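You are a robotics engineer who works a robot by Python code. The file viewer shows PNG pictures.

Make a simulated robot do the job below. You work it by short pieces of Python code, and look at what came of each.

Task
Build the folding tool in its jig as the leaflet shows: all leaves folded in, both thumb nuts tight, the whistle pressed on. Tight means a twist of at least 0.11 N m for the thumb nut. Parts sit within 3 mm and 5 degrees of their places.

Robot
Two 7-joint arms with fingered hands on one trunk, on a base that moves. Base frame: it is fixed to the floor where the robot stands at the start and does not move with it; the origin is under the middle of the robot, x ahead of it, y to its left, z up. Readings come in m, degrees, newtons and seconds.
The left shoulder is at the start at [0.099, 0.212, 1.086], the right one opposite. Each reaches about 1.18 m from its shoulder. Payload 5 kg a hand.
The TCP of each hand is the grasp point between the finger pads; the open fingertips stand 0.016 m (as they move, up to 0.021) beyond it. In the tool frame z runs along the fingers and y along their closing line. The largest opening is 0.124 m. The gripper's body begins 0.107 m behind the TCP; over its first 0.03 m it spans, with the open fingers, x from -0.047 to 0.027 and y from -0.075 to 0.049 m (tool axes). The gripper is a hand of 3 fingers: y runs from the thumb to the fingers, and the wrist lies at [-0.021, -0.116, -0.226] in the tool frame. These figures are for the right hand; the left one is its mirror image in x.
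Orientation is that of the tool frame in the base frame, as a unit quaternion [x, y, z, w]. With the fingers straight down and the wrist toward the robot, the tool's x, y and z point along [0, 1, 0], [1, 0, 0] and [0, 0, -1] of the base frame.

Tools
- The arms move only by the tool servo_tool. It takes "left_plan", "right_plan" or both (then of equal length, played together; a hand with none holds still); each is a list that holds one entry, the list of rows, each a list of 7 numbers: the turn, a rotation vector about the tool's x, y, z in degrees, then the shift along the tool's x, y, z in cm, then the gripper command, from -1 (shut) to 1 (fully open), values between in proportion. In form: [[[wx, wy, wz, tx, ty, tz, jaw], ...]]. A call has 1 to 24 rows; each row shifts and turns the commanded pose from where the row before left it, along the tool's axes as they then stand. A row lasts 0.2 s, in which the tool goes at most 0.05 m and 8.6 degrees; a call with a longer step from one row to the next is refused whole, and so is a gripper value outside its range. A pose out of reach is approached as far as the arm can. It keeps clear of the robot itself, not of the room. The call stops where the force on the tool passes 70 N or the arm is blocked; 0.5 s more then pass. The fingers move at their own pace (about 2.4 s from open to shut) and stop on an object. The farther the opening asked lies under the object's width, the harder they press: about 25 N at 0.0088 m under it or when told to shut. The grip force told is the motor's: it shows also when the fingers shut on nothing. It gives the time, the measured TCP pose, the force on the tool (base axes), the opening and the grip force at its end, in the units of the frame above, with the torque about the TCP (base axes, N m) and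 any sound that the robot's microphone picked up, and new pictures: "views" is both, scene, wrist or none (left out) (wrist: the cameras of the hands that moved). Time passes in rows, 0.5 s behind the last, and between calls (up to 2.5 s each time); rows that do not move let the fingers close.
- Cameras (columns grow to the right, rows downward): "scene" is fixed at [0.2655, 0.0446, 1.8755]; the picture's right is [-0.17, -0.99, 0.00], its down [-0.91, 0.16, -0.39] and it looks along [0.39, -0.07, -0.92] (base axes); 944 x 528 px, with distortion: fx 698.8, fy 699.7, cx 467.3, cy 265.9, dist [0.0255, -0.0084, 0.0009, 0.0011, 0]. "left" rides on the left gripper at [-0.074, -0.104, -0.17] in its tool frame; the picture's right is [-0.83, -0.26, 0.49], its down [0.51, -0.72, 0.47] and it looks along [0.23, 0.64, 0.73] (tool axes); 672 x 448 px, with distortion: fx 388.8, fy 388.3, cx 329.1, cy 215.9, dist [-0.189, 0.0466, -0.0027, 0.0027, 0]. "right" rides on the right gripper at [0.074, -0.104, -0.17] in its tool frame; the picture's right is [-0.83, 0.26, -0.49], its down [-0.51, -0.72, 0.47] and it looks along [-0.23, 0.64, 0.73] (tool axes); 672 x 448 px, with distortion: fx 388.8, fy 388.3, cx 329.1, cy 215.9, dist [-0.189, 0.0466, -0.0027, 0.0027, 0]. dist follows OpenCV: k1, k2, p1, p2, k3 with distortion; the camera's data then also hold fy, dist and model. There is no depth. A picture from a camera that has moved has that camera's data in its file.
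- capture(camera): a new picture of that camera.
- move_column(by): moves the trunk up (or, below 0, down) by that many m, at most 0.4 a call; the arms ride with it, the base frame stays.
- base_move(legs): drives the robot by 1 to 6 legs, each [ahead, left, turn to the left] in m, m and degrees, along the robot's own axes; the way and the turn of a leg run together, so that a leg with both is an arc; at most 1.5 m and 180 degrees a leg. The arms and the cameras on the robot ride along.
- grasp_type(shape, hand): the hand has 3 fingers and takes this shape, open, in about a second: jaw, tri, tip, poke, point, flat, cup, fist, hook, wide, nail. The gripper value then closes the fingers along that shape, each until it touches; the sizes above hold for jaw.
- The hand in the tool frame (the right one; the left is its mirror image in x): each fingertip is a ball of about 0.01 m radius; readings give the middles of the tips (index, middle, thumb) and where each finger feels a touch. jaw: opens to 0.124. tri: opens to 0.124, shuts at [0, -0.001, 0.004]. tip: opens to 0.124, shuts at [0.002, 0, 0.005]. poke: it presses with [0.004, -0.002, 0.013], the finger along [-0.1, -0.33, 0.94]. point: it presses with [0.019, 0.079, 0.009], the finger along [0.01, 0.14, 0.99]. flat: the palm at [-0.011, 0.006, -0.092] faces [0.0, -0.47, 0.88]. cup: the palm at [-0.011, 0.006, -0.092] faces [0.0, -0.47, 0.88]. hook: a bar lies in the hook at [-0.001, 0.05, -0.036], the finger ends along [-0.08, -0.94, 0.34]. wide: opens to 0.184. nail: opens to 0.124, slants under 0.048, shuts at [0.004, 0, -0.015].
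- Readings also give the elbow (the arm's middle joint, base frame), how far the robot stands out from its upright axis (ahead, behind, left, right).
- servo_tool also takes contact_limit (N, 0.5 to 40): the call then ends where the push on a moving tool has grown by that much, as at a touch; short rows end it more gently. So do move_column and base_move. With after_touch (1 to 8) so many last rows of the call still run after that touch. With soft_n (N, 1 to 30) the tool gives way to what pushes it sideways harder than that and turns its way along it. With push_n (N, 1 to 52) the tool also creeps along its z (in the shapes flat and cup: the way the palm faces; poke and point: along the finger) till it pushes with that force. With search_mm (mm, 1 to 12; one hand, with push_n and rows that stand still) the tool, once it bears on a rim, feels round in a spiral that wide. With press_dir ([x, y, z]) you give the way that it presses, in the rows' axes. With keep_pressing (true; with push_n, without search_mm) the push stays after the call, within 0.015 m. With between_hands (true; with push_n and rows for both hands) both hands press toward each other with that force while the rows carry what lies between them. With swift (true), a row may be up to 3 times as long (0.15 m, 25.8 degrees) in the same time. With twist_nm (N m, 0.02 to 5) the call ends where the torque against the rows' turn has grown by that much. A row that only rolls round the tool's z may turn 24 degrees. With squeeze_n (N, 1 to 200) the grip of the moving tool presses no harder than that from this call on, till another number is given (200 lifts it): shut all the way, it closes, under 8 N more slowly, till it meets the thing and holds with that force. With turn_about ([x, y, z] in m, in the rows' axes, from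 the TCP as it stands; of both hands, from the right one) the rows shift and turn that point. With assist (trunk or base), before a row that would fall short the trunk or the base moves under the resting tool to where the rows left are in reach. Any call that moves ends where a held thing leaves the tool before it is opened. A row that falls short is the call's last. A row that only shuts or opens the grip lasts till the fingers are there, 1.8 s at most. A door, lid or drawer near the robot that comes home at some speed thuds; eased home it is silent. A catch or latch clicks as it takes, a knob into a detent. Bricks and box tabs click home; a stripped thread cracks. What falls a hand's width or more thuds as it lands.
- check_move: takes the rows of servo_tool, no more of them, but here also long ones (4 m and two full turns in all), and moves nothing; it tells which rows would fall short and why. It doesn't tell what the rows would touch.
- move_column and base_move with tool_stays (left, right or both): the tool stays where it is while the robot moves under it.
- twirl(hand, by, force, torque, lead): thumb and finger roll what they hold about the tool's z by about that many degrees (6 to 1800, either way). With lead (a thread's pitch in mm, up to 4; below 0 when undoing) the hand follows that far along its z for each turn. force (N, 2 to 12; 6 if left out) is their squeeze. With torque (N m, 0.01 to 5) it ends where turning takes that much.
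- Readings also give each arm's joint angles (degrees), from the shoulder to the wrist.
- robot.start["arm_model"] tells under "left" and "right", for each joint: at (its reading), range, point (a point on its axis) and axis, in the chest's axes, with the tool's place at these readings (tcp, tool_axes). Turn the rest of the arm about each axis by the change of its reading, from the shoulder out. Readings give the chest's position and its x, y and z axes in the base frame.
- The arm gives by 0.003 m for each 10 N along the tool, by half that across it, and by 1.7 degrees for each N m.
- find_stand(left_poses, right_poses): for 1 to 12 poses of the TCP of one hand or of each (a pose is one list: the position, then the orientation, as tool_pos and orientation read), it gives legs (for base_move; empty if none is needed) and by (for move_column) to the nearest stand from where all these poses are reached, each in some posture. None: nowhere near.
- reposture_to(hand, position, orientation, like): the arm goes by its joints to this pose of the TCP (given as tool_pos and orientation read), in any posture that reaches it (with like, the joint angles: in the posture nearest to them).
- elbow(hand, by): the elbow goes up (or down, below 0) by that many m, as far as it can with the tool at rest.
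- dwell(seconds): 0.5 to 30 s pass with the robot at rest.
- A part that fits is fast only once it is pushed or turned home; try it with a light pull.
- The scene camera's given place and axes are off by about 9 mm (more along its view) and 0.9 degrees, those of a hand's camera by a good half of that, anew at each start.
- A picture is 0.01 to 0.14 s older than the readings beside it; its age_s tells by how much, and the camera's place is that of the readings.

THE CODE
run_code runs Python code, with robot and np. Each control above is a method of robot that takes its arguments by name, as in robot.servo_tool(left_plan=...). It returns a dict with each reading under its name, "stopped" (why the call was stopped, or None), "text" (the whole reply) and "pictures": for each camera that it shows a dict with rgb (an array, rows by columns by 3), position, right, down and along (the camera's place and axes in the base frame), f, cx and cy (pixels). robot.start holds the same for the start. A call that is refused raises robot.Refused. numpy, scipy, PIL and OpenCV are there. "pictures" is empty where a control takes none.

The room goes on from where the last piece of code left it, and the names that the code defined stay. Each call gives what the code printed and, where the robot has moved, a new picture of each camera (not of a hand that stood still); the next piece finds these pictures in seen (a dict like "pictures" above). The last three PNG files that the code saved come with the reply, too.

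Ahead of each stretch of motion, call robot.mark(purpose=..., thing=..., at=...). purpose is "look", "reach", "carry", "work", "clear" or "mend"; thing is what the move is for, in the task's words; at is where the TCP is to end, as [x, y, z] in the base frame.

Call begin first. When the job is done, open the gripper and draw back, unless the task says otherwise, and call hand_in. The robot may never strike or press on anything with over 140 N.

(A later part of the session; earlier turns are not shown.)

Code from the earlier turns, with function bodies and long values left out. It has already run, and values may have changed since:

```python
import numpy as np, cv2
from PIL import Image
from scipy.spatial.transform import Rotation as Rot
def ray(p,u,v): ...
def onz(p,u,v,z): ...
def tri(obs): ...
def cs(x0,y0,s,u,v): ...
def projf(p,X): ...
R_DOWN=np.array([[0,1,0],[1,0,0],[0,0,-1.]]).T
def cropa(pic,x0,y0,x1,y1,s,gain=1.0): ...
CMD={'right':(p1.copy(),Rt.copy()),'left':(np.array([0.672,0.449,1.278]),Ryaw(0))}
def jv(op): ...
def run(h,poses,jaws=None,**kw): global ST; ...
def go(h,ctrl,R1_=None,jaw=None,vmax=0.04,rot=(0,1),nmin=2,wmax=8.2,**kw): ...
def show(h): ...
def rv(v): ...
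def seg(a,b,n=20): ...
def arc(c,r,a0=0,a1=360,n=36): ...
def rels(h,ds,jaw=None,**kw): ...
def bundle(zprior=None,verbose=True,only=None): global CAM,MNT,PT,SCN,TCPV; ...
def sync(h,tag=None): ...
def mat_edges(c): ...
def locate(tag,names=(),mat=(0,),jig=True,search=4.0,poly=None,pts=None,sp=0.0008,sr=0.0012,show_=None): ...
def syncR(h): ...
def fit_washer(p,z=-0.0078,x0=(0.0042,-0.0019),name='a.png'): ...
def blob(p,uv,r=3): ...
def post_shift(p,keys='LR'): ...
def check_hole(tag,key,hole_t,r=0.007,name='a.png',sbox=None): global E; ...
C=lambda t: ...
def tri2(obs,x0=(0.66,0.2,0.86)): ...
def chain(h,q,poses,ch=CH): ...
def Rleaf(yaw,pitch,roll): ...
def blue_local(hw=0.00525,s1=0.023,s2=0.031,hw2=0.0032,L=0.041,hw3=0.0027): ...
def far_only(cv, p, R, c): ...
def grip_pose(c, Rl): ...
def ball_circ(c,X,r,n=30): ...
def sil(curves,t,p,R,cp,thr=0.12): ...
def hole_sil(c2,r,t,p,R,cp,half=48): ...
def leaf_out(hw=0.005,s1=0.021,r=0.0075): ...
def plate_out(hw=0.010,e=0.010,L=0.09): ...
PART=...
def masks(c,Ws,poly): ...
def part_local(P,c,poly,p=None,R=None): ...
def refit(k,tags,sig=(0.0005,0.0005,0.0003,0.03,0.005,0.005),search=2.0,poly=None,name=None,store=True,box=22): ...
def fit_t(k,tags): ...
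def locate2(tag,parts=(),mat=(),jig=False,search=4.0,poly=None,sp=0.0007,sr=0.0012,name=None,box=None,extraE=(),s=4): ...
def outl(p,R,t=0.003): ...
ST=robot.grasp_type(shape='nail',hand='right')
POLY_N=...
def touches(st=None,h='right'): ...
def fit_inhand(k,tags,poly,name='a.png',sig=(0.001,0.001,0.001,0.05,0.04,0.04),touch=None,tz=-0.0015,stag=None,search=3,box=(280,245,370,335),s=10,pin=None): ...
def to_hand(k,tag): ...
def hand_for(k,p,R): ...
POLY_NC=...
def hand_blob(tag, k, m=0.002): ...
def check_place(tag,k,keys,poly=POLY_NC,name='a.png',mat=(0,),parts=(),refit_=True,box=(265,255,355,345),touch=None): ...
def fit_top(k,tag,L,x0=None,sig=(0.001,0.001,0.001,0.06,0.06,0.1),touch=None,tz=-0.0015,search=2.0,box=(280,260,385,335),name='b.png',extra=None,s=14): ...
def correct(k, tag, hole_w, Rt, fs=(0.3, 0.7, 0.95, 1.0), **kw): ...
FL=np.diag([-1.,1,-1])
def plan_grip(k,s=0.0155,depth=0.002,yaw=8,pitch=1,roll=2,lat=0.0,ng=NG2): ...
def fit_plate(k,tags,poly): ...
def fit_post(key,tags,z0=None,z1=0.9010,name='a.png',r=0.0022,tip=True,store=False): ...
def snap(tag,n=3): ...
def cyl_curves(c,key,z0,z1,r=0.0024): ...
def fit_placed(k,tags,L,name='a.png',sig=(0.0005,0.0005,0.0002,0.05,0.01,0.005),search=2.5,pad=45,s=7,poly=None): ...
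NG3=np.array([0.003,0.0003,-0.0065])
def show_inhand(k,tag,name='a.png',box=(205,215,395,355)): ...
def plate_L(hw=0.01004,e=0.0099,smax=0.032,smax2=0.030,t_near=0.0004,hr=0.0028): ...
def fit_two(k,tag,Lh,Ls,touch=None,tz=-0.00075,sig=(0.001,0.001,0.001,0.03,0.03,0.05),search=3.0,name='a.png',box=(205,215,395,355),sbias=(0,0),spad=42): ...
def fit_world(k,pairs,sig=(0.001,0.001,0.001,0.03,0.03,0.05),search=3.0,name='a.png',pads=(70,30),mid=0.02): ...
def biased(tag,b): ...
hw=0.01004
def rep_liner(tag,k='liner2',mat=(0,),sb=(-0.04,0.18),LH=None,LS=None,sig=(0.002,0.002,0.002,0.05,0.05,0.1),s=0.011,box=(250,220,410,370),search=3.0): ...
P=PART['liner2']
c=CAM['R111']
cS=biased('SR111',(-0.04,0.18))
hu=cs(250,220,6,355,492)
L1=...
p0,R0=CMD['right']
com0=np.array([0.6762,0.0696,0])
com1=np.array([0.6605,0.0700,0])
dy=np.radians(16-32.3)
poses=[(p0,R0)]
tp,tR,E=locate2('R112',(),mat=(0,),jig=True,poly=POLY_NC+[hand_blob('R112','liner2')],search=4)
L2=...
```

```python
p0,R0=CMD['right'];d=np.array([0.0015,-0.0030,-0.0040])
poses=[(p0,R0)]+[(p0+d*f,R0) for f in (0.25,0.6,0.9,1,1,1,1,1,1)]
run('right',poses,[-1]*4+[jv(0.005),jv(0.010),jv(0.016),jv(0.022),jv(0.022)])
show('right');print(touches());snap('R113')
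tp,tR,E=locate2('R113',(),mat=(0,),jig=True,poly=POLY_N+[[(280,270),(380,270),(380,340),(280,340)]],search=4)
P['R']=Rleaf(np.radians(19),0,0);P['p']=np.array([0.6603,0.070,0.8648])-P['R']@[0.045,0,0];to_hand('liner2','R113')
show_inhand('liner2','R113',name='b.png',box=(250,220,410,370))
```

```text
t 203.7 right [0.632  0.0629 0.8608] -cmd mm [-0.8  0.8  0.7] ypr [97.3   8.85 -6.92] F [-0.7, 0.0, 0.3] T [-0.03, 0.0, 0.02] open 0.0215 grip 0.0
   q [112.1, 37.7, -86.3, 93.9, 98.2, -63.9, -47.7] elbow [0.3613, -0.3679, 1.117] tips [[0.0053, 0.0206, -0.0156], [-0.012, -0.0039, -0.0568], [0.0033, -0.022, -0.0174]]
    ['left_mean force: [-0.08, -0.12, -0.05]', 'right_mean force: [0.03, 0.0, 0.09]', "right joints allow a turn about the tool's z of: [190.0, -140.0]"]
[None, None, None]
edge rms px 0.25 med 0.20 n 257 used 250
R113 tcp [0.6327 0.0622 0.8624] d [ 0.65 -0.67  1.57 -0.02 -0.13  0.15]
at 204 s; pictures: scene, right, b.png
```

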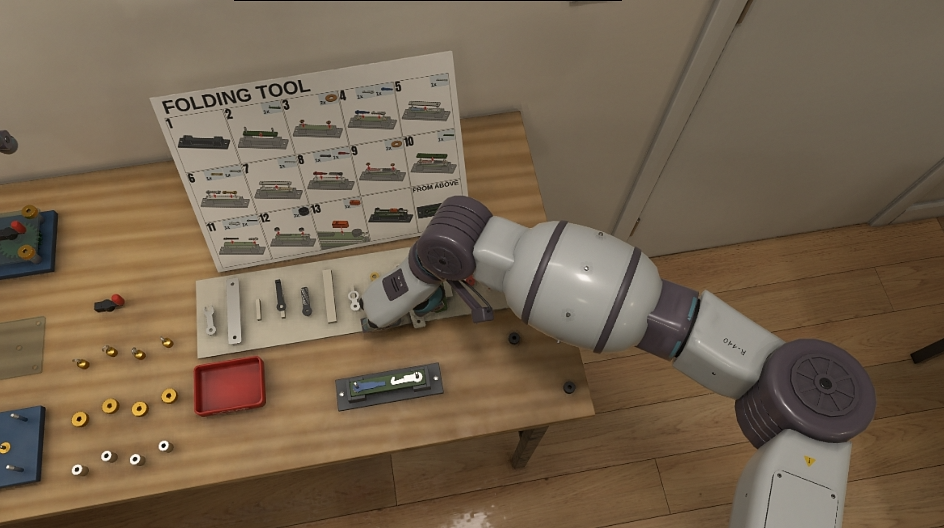

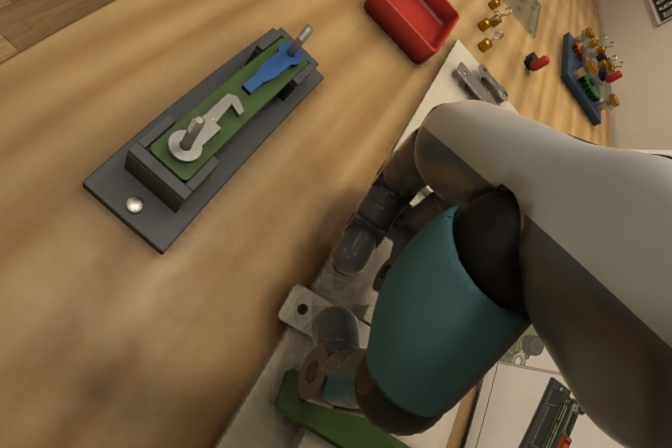

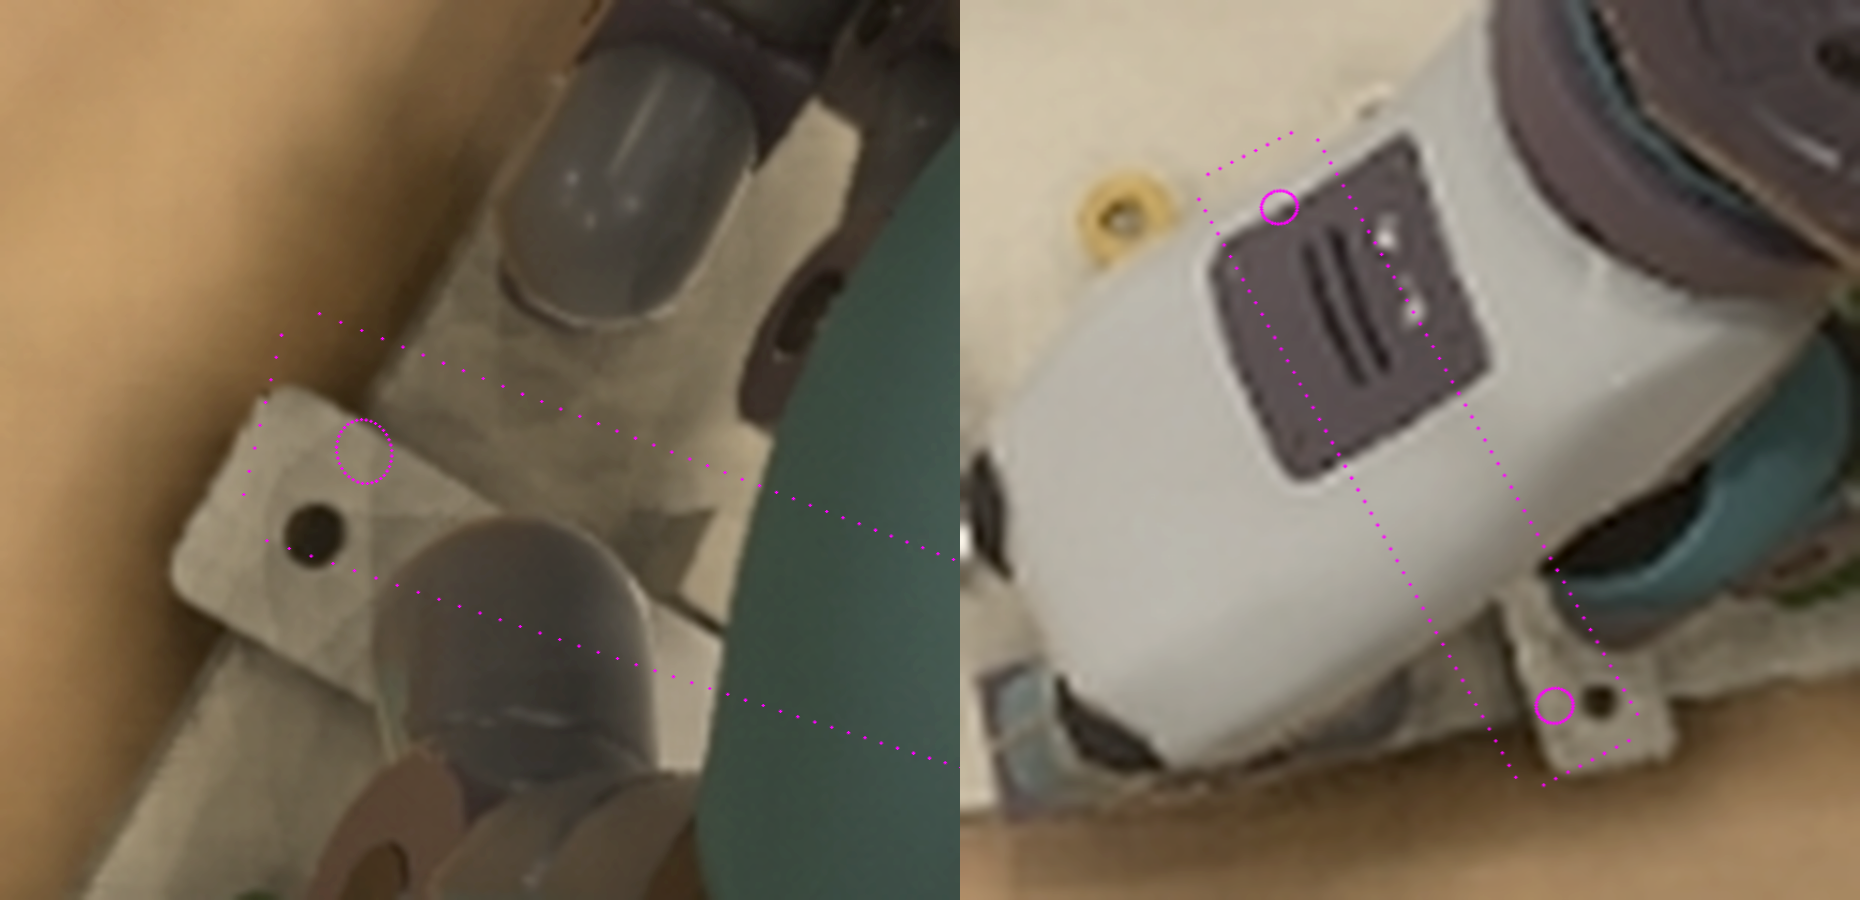

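```python
c=CAM['R113'];cS=biased('SR113',(-0.04,0.18))
hu=cs(250,220,6,315,536)
u0,v0=np.round(projf(CAM['SR113'],tp+tR@P['tp']+tR@P['tR']@[0.045,0,0])[0]).astype(int)
su=cs(u0-42,v0-42,900/84,1597-960,703);print(tri([(c,*hu),(cS,*su)]))
P['p']=tri([(c,*hu),(cS,*su)])[0];P['R']=Rleaf(*np.radians([8,1,22]))
L1=[seg([0.009,hw,0],[-0.007,hw,0],14),seg([-0.0099,hw-0.003,0],[-0.0099,-hw+0.003,0],10),seg([-0.007,-hw,0],[0.008,-hw,0],14),arc([0,0,0],0.0028,n=20),seg([0.032,hw,0],[0.027,hw,0],5)]
L2=[arc([0,0,-0.0007],0.0024,n=12),seg([-0.01,0.007,0],[-0.01,-0.007,0],8),seg([0.012,hw,0],[-0.007,hw,0],10),seg([-0.007,-hw,0],[0.002,-hw,0],6)]
fit_world('liner2',[('R113',L1),(cS,L2)],sig=(0.002,0.002,0.002,0.08,0.05,0.2),search=4,pads=(60,42),mid=0.012)
for s in (-0.01,0.0,0.02,0.045,0.06,0.1): print(s,[np.round(P['p']+P['R']@[s,l,-0.0015],4) for l in (0.01,-0.01)])
```

```text
(array([0.6197, 0.049 , 0.8589]), [0.0004353895940039821, 0.00043538959400363534])
edge rms px 0.19 med 0.17 n 99 used 98
liner2 [0.6196 0.0487 0.8598] ypr [ 7.3  -3.59 17.77]
-0.01 [array([0.6084, 0.0573, 0.8608]), array([0.6112, 0.0385, 0.8547])]
0.0 [array([0.6183, 0.0586, 0.8614]), array([0.6211, 0.0398, 0.8554])]
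0.02 [array([0.6381, 0.0611, 0.8627]), array([0.6409, 0.0423, 0.8566])]
0.045 [array([0.6628, 0.0643, 0.8643]), array([0.6656, 0.0455, 0.8582])]
0.06 [array([0.6777, 0.0662, 0.8652]), array([0.6805, 0.0474, 0.8591])]
0.1 [array([0.7173, 0.0713, 0.8677]), array([0.7201, 0.0524, 0.8616])]
at 204 s; pictures: a.png
```

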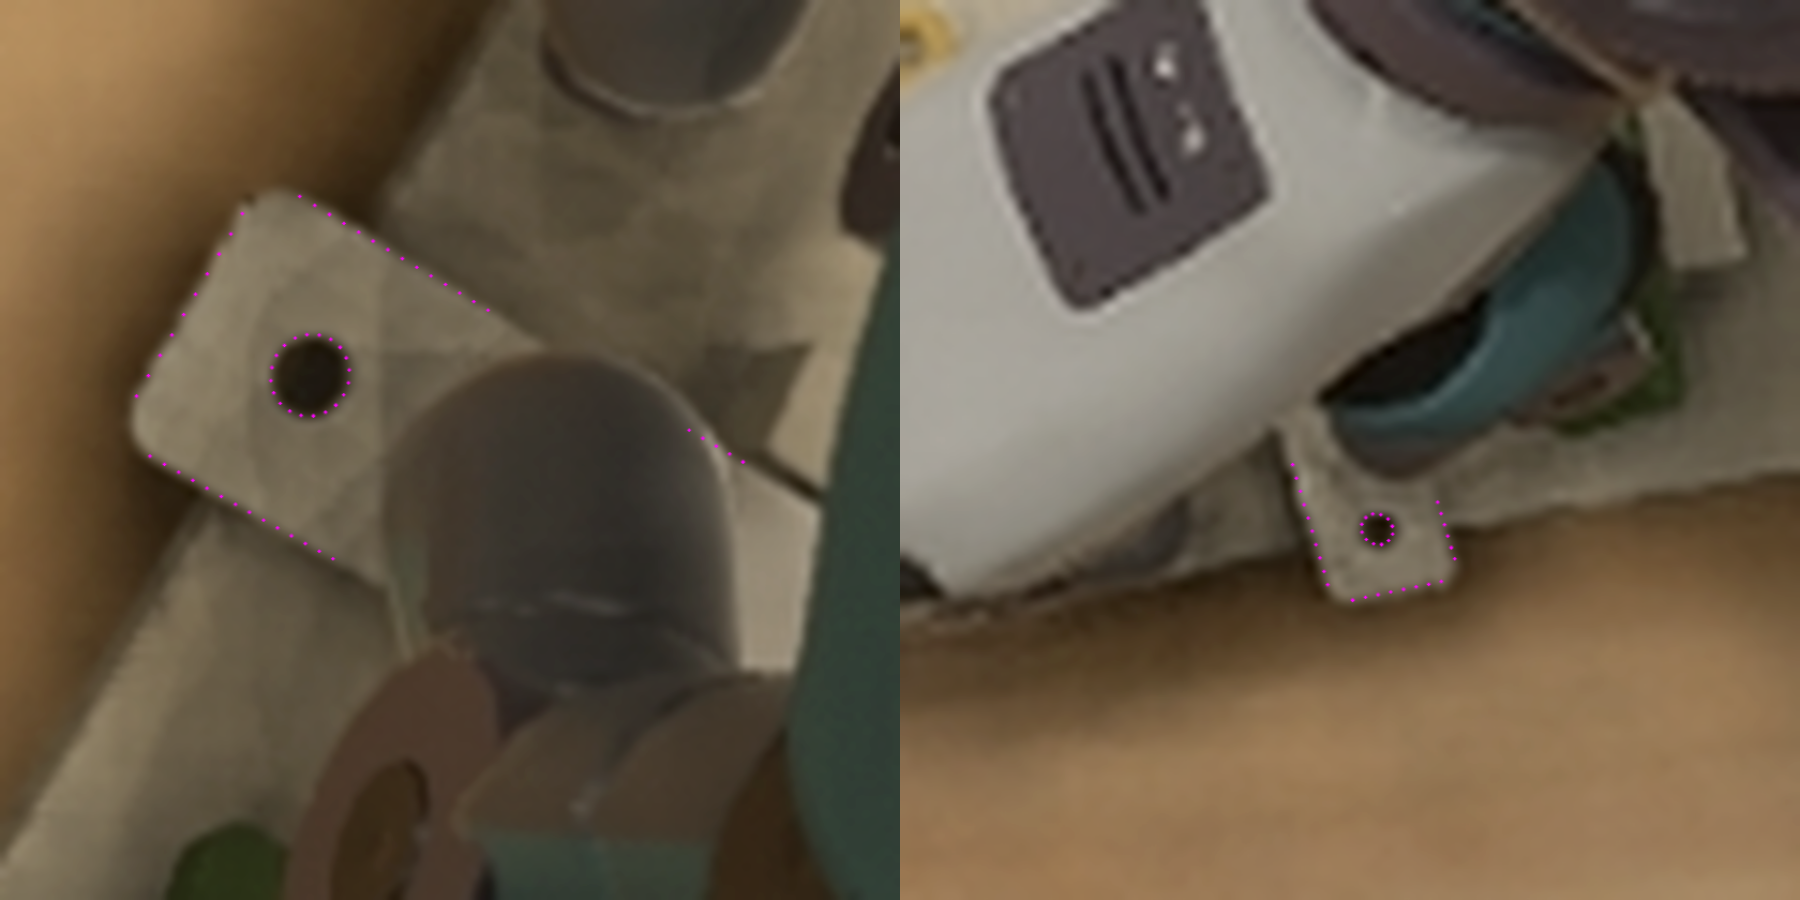

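```python
u0,v0=np.round(projf(cS,P['p']+P['R']@[0.012,0,0])[0]).astype(int)
su=cs(u0-42,v0-42,900/84,1597-900,383)
X,r=tri([(c,*cs(250,220,6,375,885)),(cS,*su)]);tp,tR=TCPV['R113'];print(X,r,'tool',tR.T@(X-tp))
im=cropa(CAM['R113'],250,320,450,448,5,1.6);Image.fromarray(im).save('a.png')
T_=PART['top'];T0=(T_['p'].copy(),T_['R'].copy())
X,r=tri([(CAM['R111'],264.0,344.7),(biased('SR111',(-0.04,0.18)),*cs(0,0,1,438.6,303.9))]);print(X,r)
i1=cropa(CAM['SR111'],420,280,460,320,20,1.6);i2=cropa(CAM['R111'],225,305,305,385,10,1.6);Image.fromarray(np.hstack([i1,i2])).save('b.png')
```

```text
[0.6204 0.0151 0.9008] [0.0012390759940210958, 0.0012390759940210851] tool [ 0.0143 -0.0505 -0.033 ]
[0.6414 0.0125 0.8616] [0.00015125864560759834, 0.00015125864560756308]
at 204 s; pictures: a.png, b.png
```

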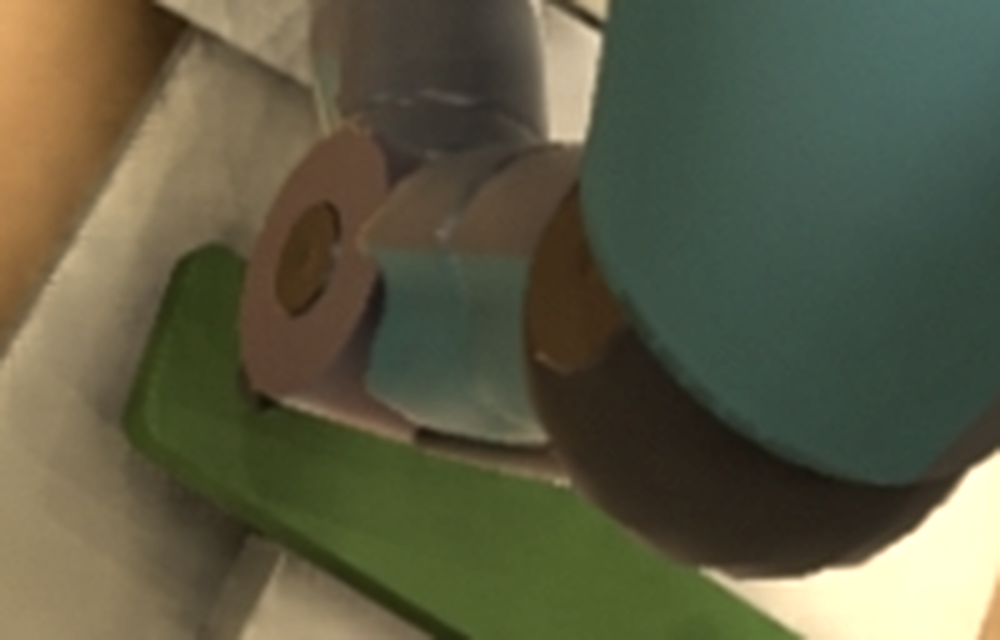

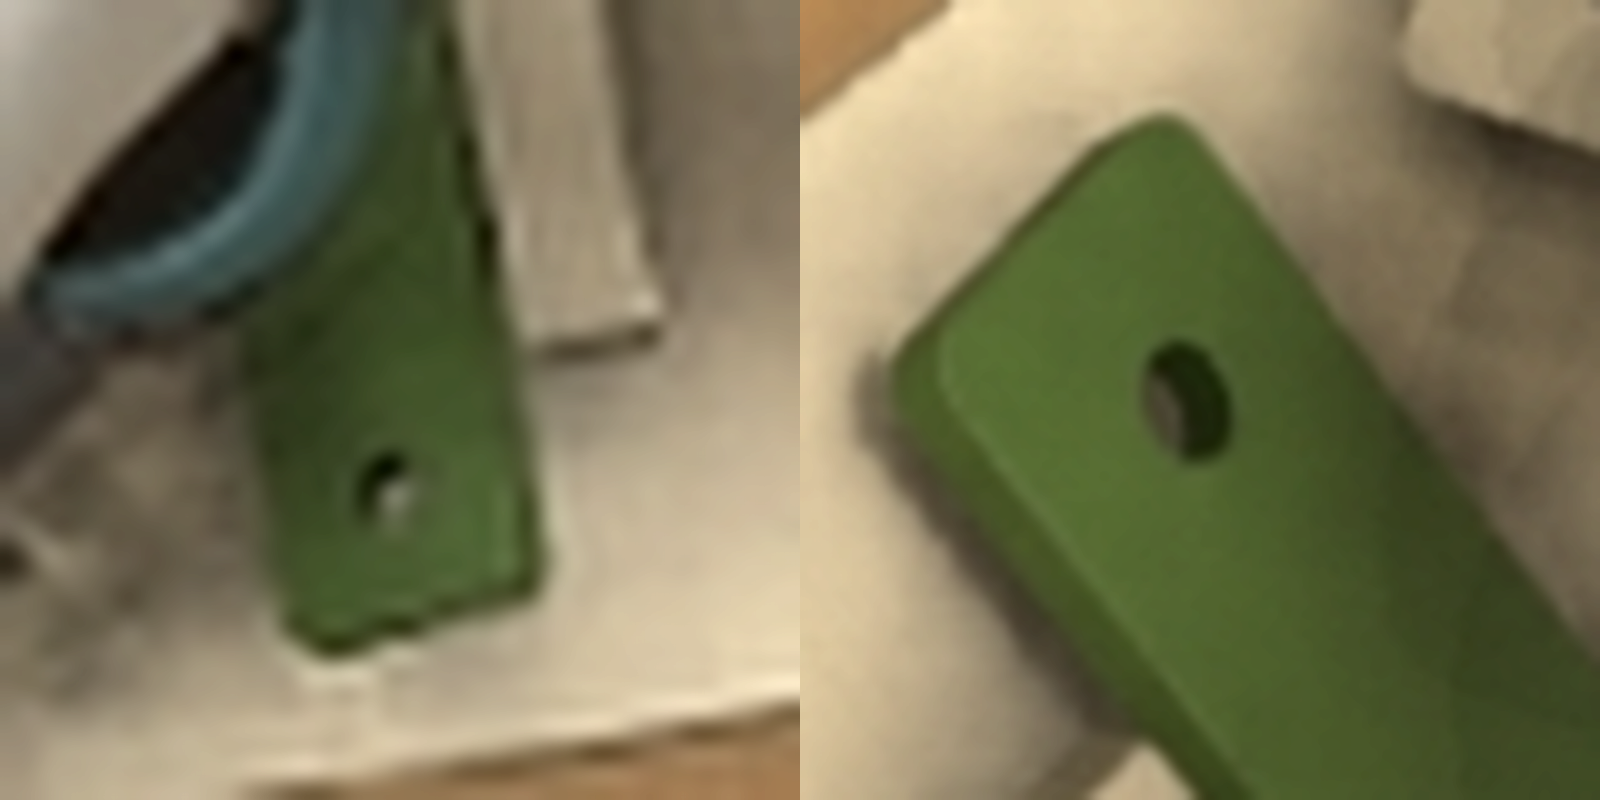

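```python
def Rhand(y,p_,r): return Rot.from_euler('ZYX',[y,p_,r],degrees=True).as_matrix()@R_DOWN
P['R']=Rleaf(*np.radians([7.3,2.6,18.4]));P['p']=np.array([0.6196,0.0487,0.8596])
R=Rhand(84,-4,-1.5)
mid=P['p']+P['R']@[-0.0015,0,0]
p=mid-R@NG3;th=p+R@[0.003,-0.015,-0.0067];p[2]+=0.8553-th[2]
print(p,'thumb nail',p+R@[0.003,-0.015,-0.0067],'index nail',p+R@[0.005,0.0137,-0.0066],'joint',p+R@[-0.012,-0.056,-0.015],'index20',p+R@[0.0,0.034,-0.008])
q=chain('right',np.array(ST['right_joint angles']),[(p+[0,0,0.012],R),(p,R)])
robot.mark(purpose='mend',thing='liner',at=[float(x) for x in p])
CMD['right']=tuple(x.copy() for x in TCPV['R113'])
p0=CMD['right'][0]
go('right',[p0+[-0.004,-0.004,0.003],p+[0,0,0.018],p+[0,0,0.007]],R,jaw=jv(0.022),vmax=0.006,nmin=5,wmax=4,rot=(0.1,0.9))
show('right');print(touches());snap('R114')
tp,tR,E=locate2('R114',('liner2',),mat=(0,),jig=True,poly=POLY_N,search=4)
to_hand('liner2','R114');show_inhand('liner2','R114',name='b.png',box=(250,220,410,370))
```

```text
[0.6213 0.0483 0.8497] thumb nail [0.6165 0.0333 0.8553] index nail [0.6175 0.062  0.8572] joint [ 0.6269 -0.0095  0.8611] index20 [0.6246 0.0815 0.8601]
[0.621 0.048 0.862] e 0.0000 m 47.4 [104.  44. -78.  97. 102. -57. -40.] elbow [ 0.319 -0.407  1.079]
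[0.621 0.048 0.85 ] e 0.0000 m 47.8 [101.  44. -76.  96. 100. -57. -40.] elbow [ 0.317 -0.404  1.064]
t 205.7 right [0.6217 0.0479 0.8539] -cmd mm [ 0.4 -0.4 -2.8] ypr [83.84 -4.19 -1.04] F [0.6, 0.5, -0.4] T [-0.02, 0.0, 0.0] open 0.0217 grip 0.0
   q [105.8, 44.2, -81.4, 96.5, 103.4, -54.7, -40.7] elbow [0.3207, -0.407, 1.0859] tips [[0.0053, 0.0206, -0.0156], [-0.012, -0.0039, -0.0568], [0.0033, -0.022, -0.0174]]
    ["right joints allow a turn about the tool's z of: [190.0, -150.0]"]
[None, None, None]
edge rms px 0.24 med 0.17 n 266 used 258
R114 tcp [0.6206 0.0483 0.8552] d [-1.09  0.36  1.34  0.1  -0.12  0.04]
at 206 s; pictures: scene, right, b.png
```

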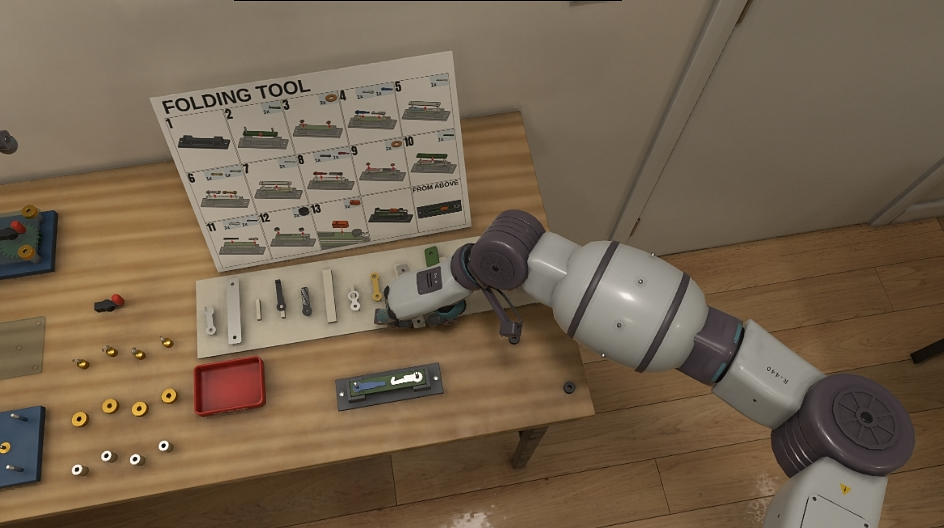

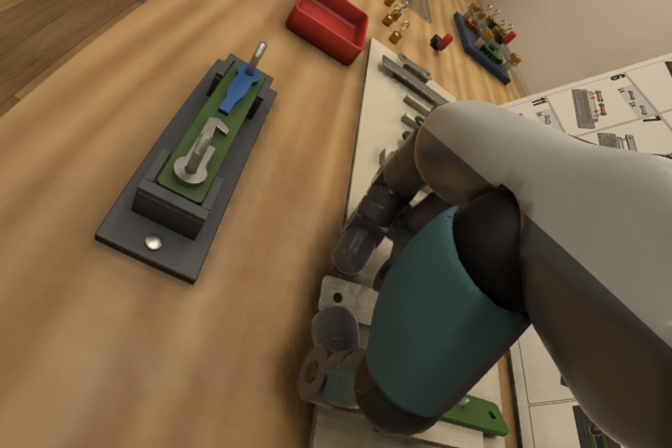

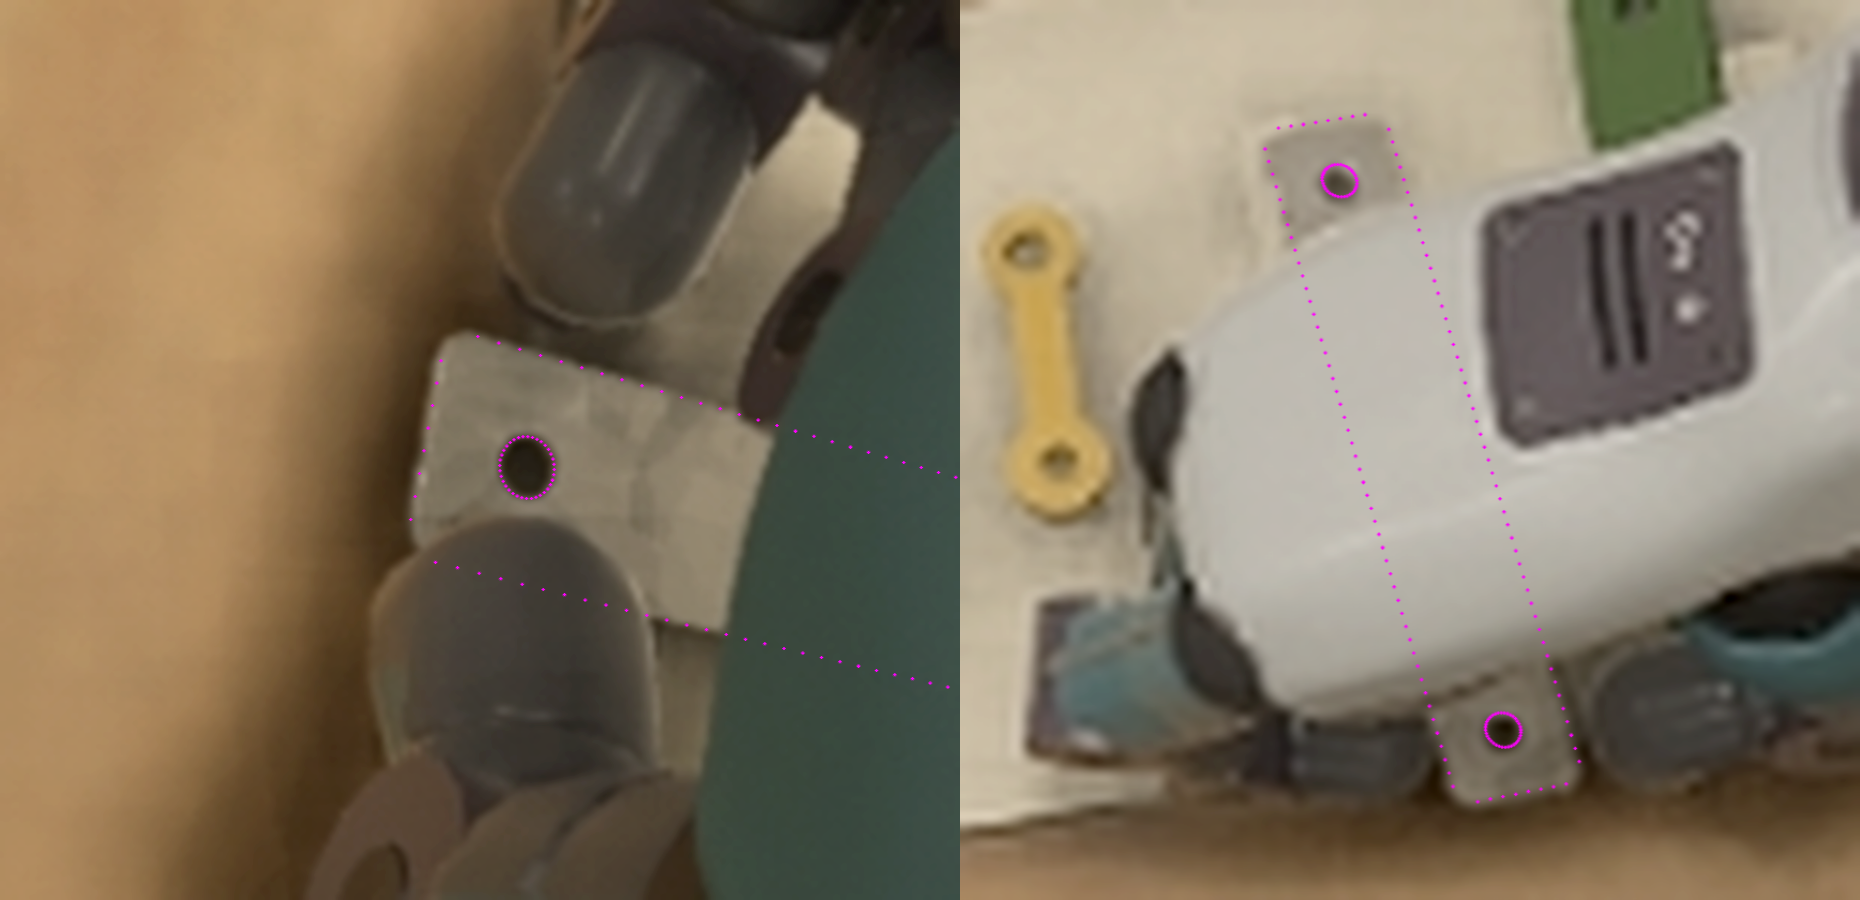

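```python
sync('right','R114')
rels('right',[[0.0002,0,-0.0015],[0.0005,0,-0.003],[0.0007,0,-0.0043],[0.0007,0,-0.0053],[0.0007,0,-0.0061],[0.0007,0,-0.0068]],contact_limit=1.5)
show('right');print(touches());snap('R115')
tp,tR,E=locate2('R115',('liner2',),mat=(0,),jig=True,poly=POLY_N,search=4)
to_hand('liner2','R115');show_inhand('liner2','R115',name='b.png',box=(250,220,410,370))
print('edges',[np.round((P['tp']+P['tR']@[-0.002,l,0])*1000,1) for l in (0.01,-0.01)])
```

```text
!! stopped in row 6 (right hand): the force on the tool changed by as much as was asked; the commanded pose now lies on the row's line, as far along as the tool got []
t 207.4 right [0.6207 0.0488 0.8512] -cmd mm [-0.6  0.5  2.8] ypr [83.73 -4.07 -1.04] F [0.1, -0.4, 1.2] T [-0.04, -0.01, -0.02] open 0.022 grip 0.1
   q [105.5, 44.1, -81.4, 96.3, 103.1, -54.7, -40.9] elbow [0.3239, -0.4085, 1.0823] tips [[0.0053, 0.0206, -0.0156], [-0.012, -0.0039, -0.0568], [0.0026, -0.0221, -0.0156]]
    ['right_touch: [-, -, [-0.0031, -0.02, -0.0066]]', "right joints allow a turn about the tool's z of: [190.0, -150.0]", "stopped in row 6 (right hand): the force on the tool changed by as much as was asked; the commanded pose now lies on the row's line, as far along as the tool got"]
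[None, None, array([-0.0031, -0.02  , -0.0066])]
edge rms px 0.25 med 0.19 n 264 used 260
R115 tcp [0.6212 0.0483 0.8515] d [ 0.46 -0.54  0.29  0.11 -0.14  0.15]
edges [array([  5.7,   9.8, -10.6]), array([ 1.1, -9. , -5.6])]
at 207 s; pictures: scene, right, b.png
```

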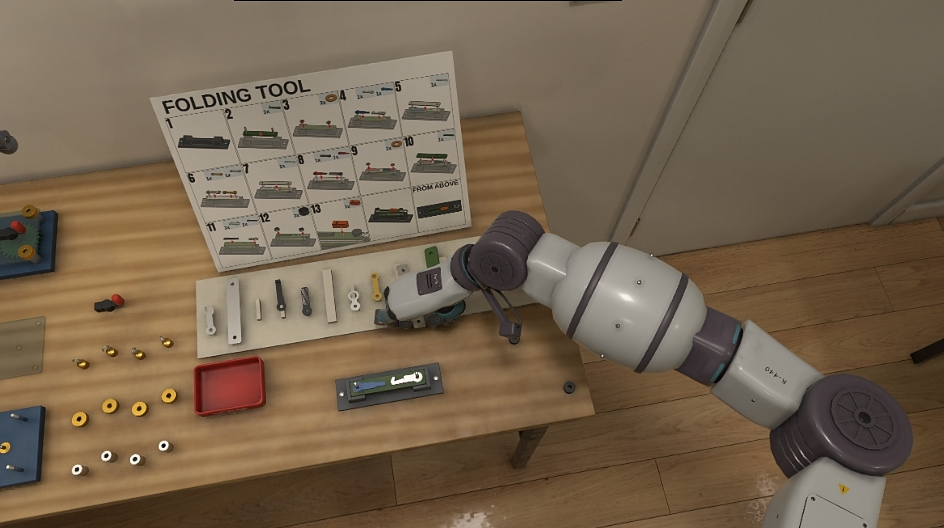

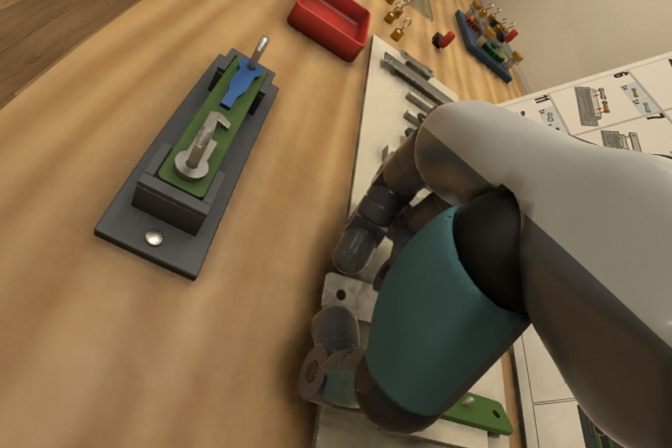

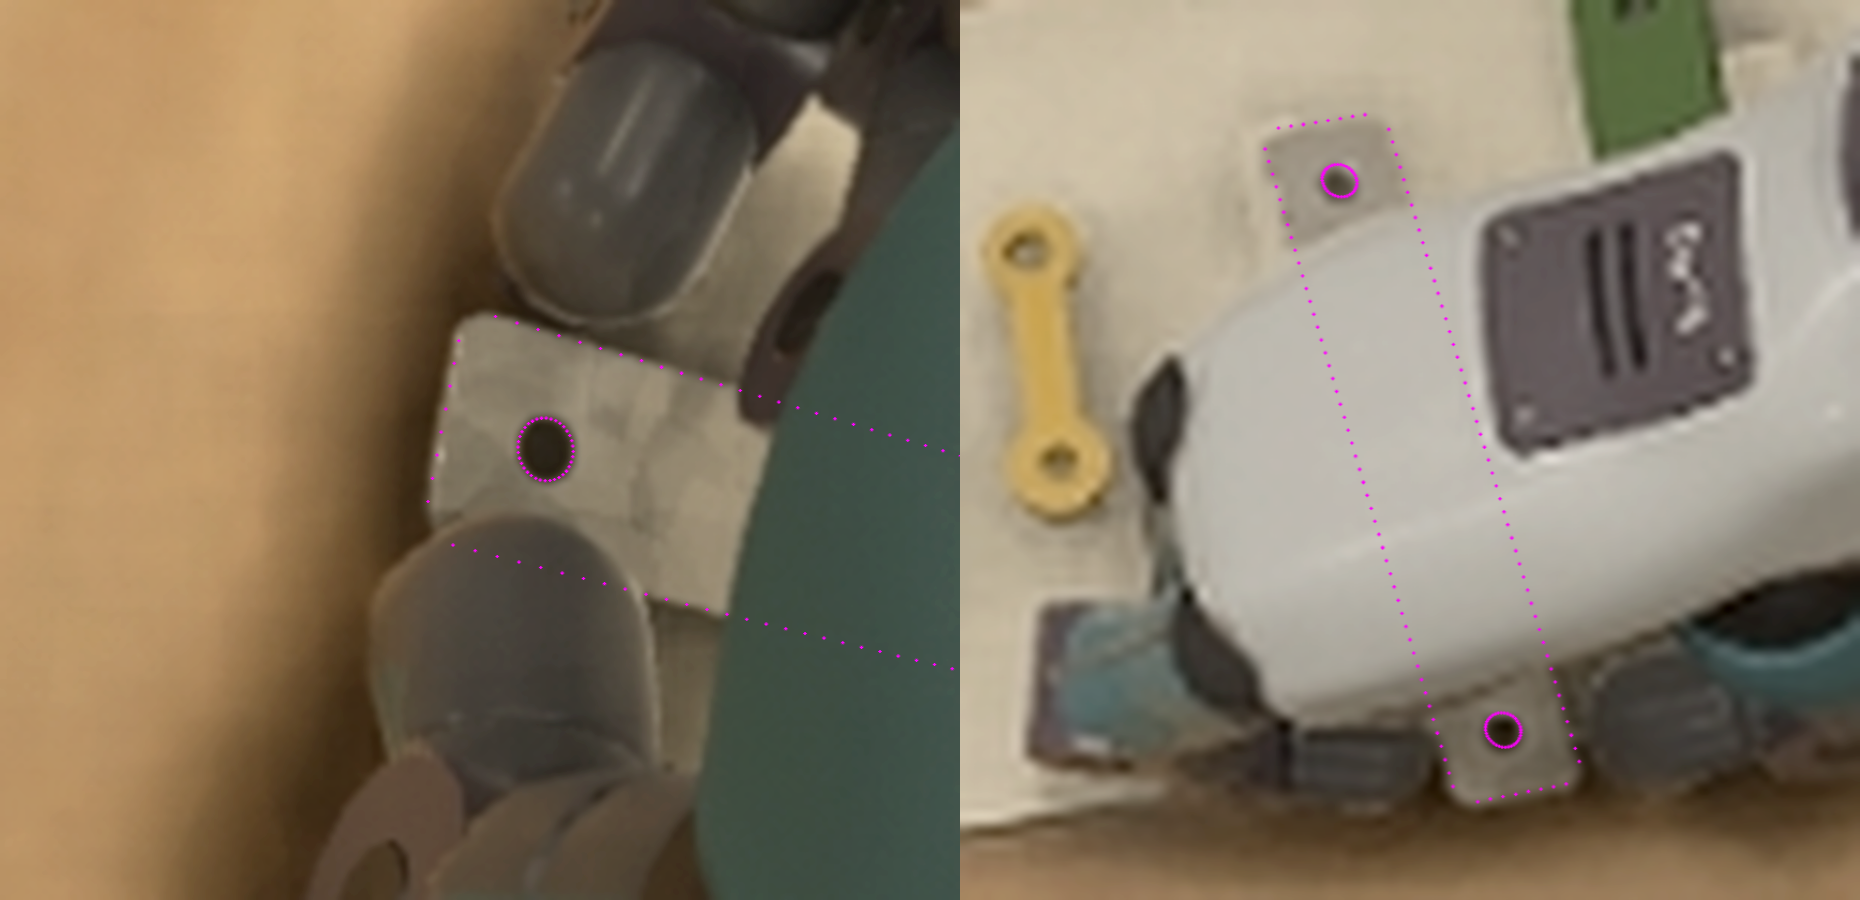

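```python
sync('right','R115')
rels('right',[[0,0,0]]*4,jaw=-1,squeeze_n=3)
show('right')
Lh0=[seg([0.020,hw,0],[0.010,hw,0],8),seg([-0.0099,hw-0.003,0],[-0.0099,-hw+0.003,0],10),seg([0.012,-hw,-0.0004],[0.017,-hw,-0.0004],5),arc([0,0,0],0.0028,n=20)]
Ls0=[arc([0.09,0,-0.0007],0.0026,n=16),seg([0.1,-0.007,0],[0.1,0.007,0],8),seg([0.086,-hw,0],[0.097,-hw,0],8),seg([0.097,hw,0],[0.086,hw,0],8),arc([0,0,-0.0007],0.0026,n=16),seg([-0.01,0.007,0],[-0.01,-0.007,0],8)]
rep_liner('R116',LH=Lh0,LS=Ls0,s=-0.002,search=4)
```

```text
t 208.8 right [0.6214 0.047  0.8495] -cmd mm [ 0.2 -1.3 -2. ] ypr [83.73 -4.07 -1.04] F [0.0, 0.4, -0.4] T [-0.01, 0.0, -0.02] open 0.013 grip 3.5
   q [105.4, 44.2, -81.3, 96.3, 103.2, -54.6, -41.0] elbow [0.319, -0.4071, 1.0846] tips [[0.005, 0.0153, -0.0142], [-0.0122, -0.0044, -0.0635], [0.0024, -0.0176, -0.0172]]
    ['left_mean force: [0.15, -0.02, -0.16]', 'right_mean force: [0.05, -0.08, 0.57]', 'right_touch: [[0.0038, 0.0086, -0.0073], -, [0.0046, -0.0138, -0.0071]]', "right joints allow a turn about the tool's z of: [190.0, -150.0]"]
edge rms px 0.25 med 0.21 n 260 used 252
R116 tcp [0.6211 0.0472 0.8511] d [-0.31  0.17  1.61  0.1  -0.16  0.18]
edge rms px 0.25 med 0.21 n 107 used 82
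liner2 hole in tool [ 0.0024  0.0001 -0.0098] ypr [11.67 -0.22 11.19]
world [0.6184 0.0468 0.8609] [ 5.46 -2.22 15.06] touch [array([ 0.0038,  0.0086, -0.0073]), None, array([ 0.0046, -0.0138, -0.0071])]
edges [array([  6.4,   9.3, -11.7]), array([ 2.4, -9.9, -7.9])]
at 209 s; pictures: scene, right, a.png
```

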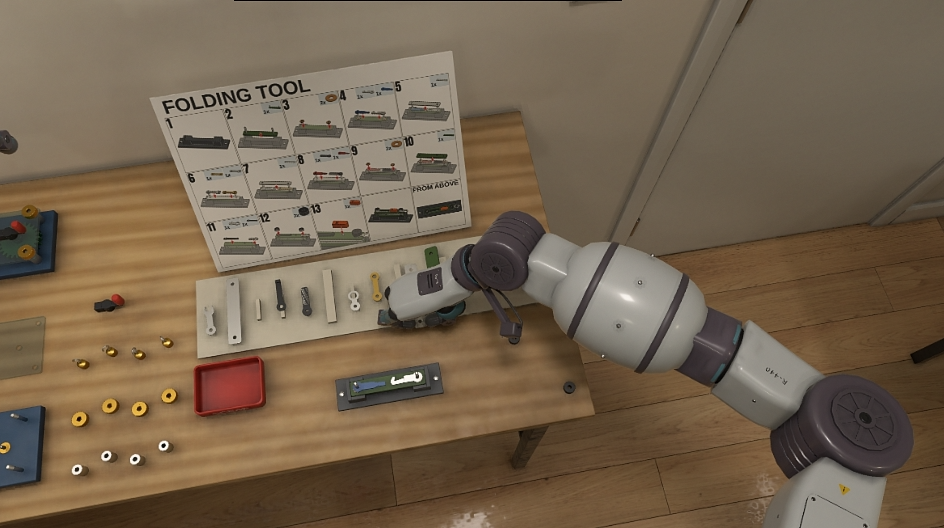

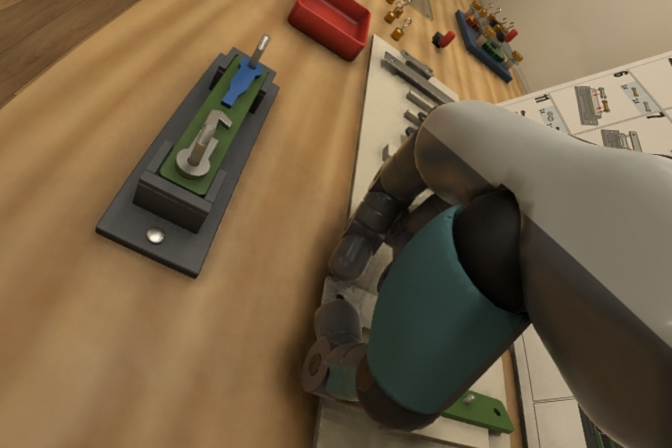

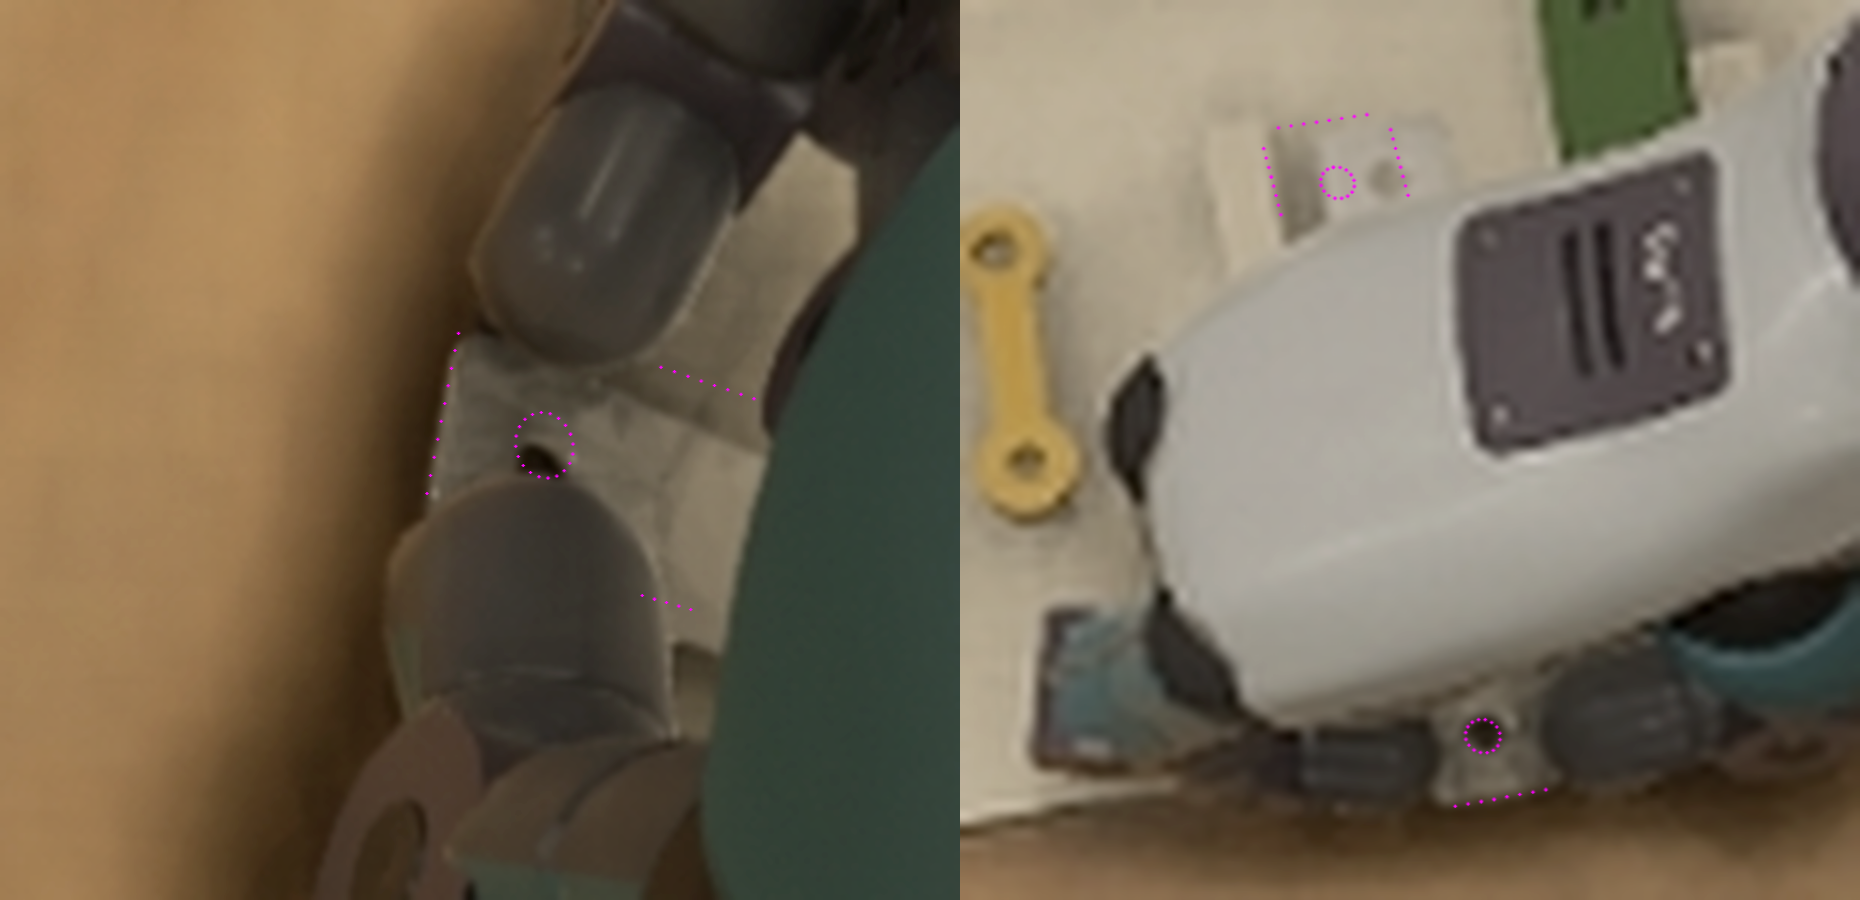

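```python
tp,tR=TCPV['R116']
P['p']=np.array([0.6187,0.046,0.8585]);P['R']=Rleaf(*np.radians([1,0,2]));to_hand('liner2','R116')
Lh0=[seg([0.020,hw,0],[0.008,hw,0],8),seg([-0.0099,hw-0.003,0],[-0.0099,-hw+0.003,0],10),seg([0.014,-hw,-0.0004],[0.018,-hw,-0.0004],5),arc([0,0,0],0.0028,20,170,10)]
fit_two('liner2','R116',Lh0,Ls0,sbias=(-0.04,0.18),box=(250,220,410,370),sig=(0.002,0.002,0.002,0.05,0.05,0.1),search=3)
print('world',tp+tR@P['tp'],np.round(Rot.from_matrix(tR@P['tR']).as_euler('ZYX',degrees=True),2))
print('edges',[np.round((P['tp']+P['tR']@[-0.002,l,0])*1000,1) for l in (0.01,-0.01)])
```

```text
edge rms px 0.23 med 0.13 n 97 used 94
liner2 hole in tool [ 0.001  -0.0004 -0.0066] ypr [7.19 0.96 0.91]
world [0.6199 0.0464 0.8576] [ 1.07 -0.74  4.92]
edges [array([ 4.2,  9.2, -6.8]), array([  1.7, -10.6,  -6.5])]
at 209 s; pictures: a.png
```

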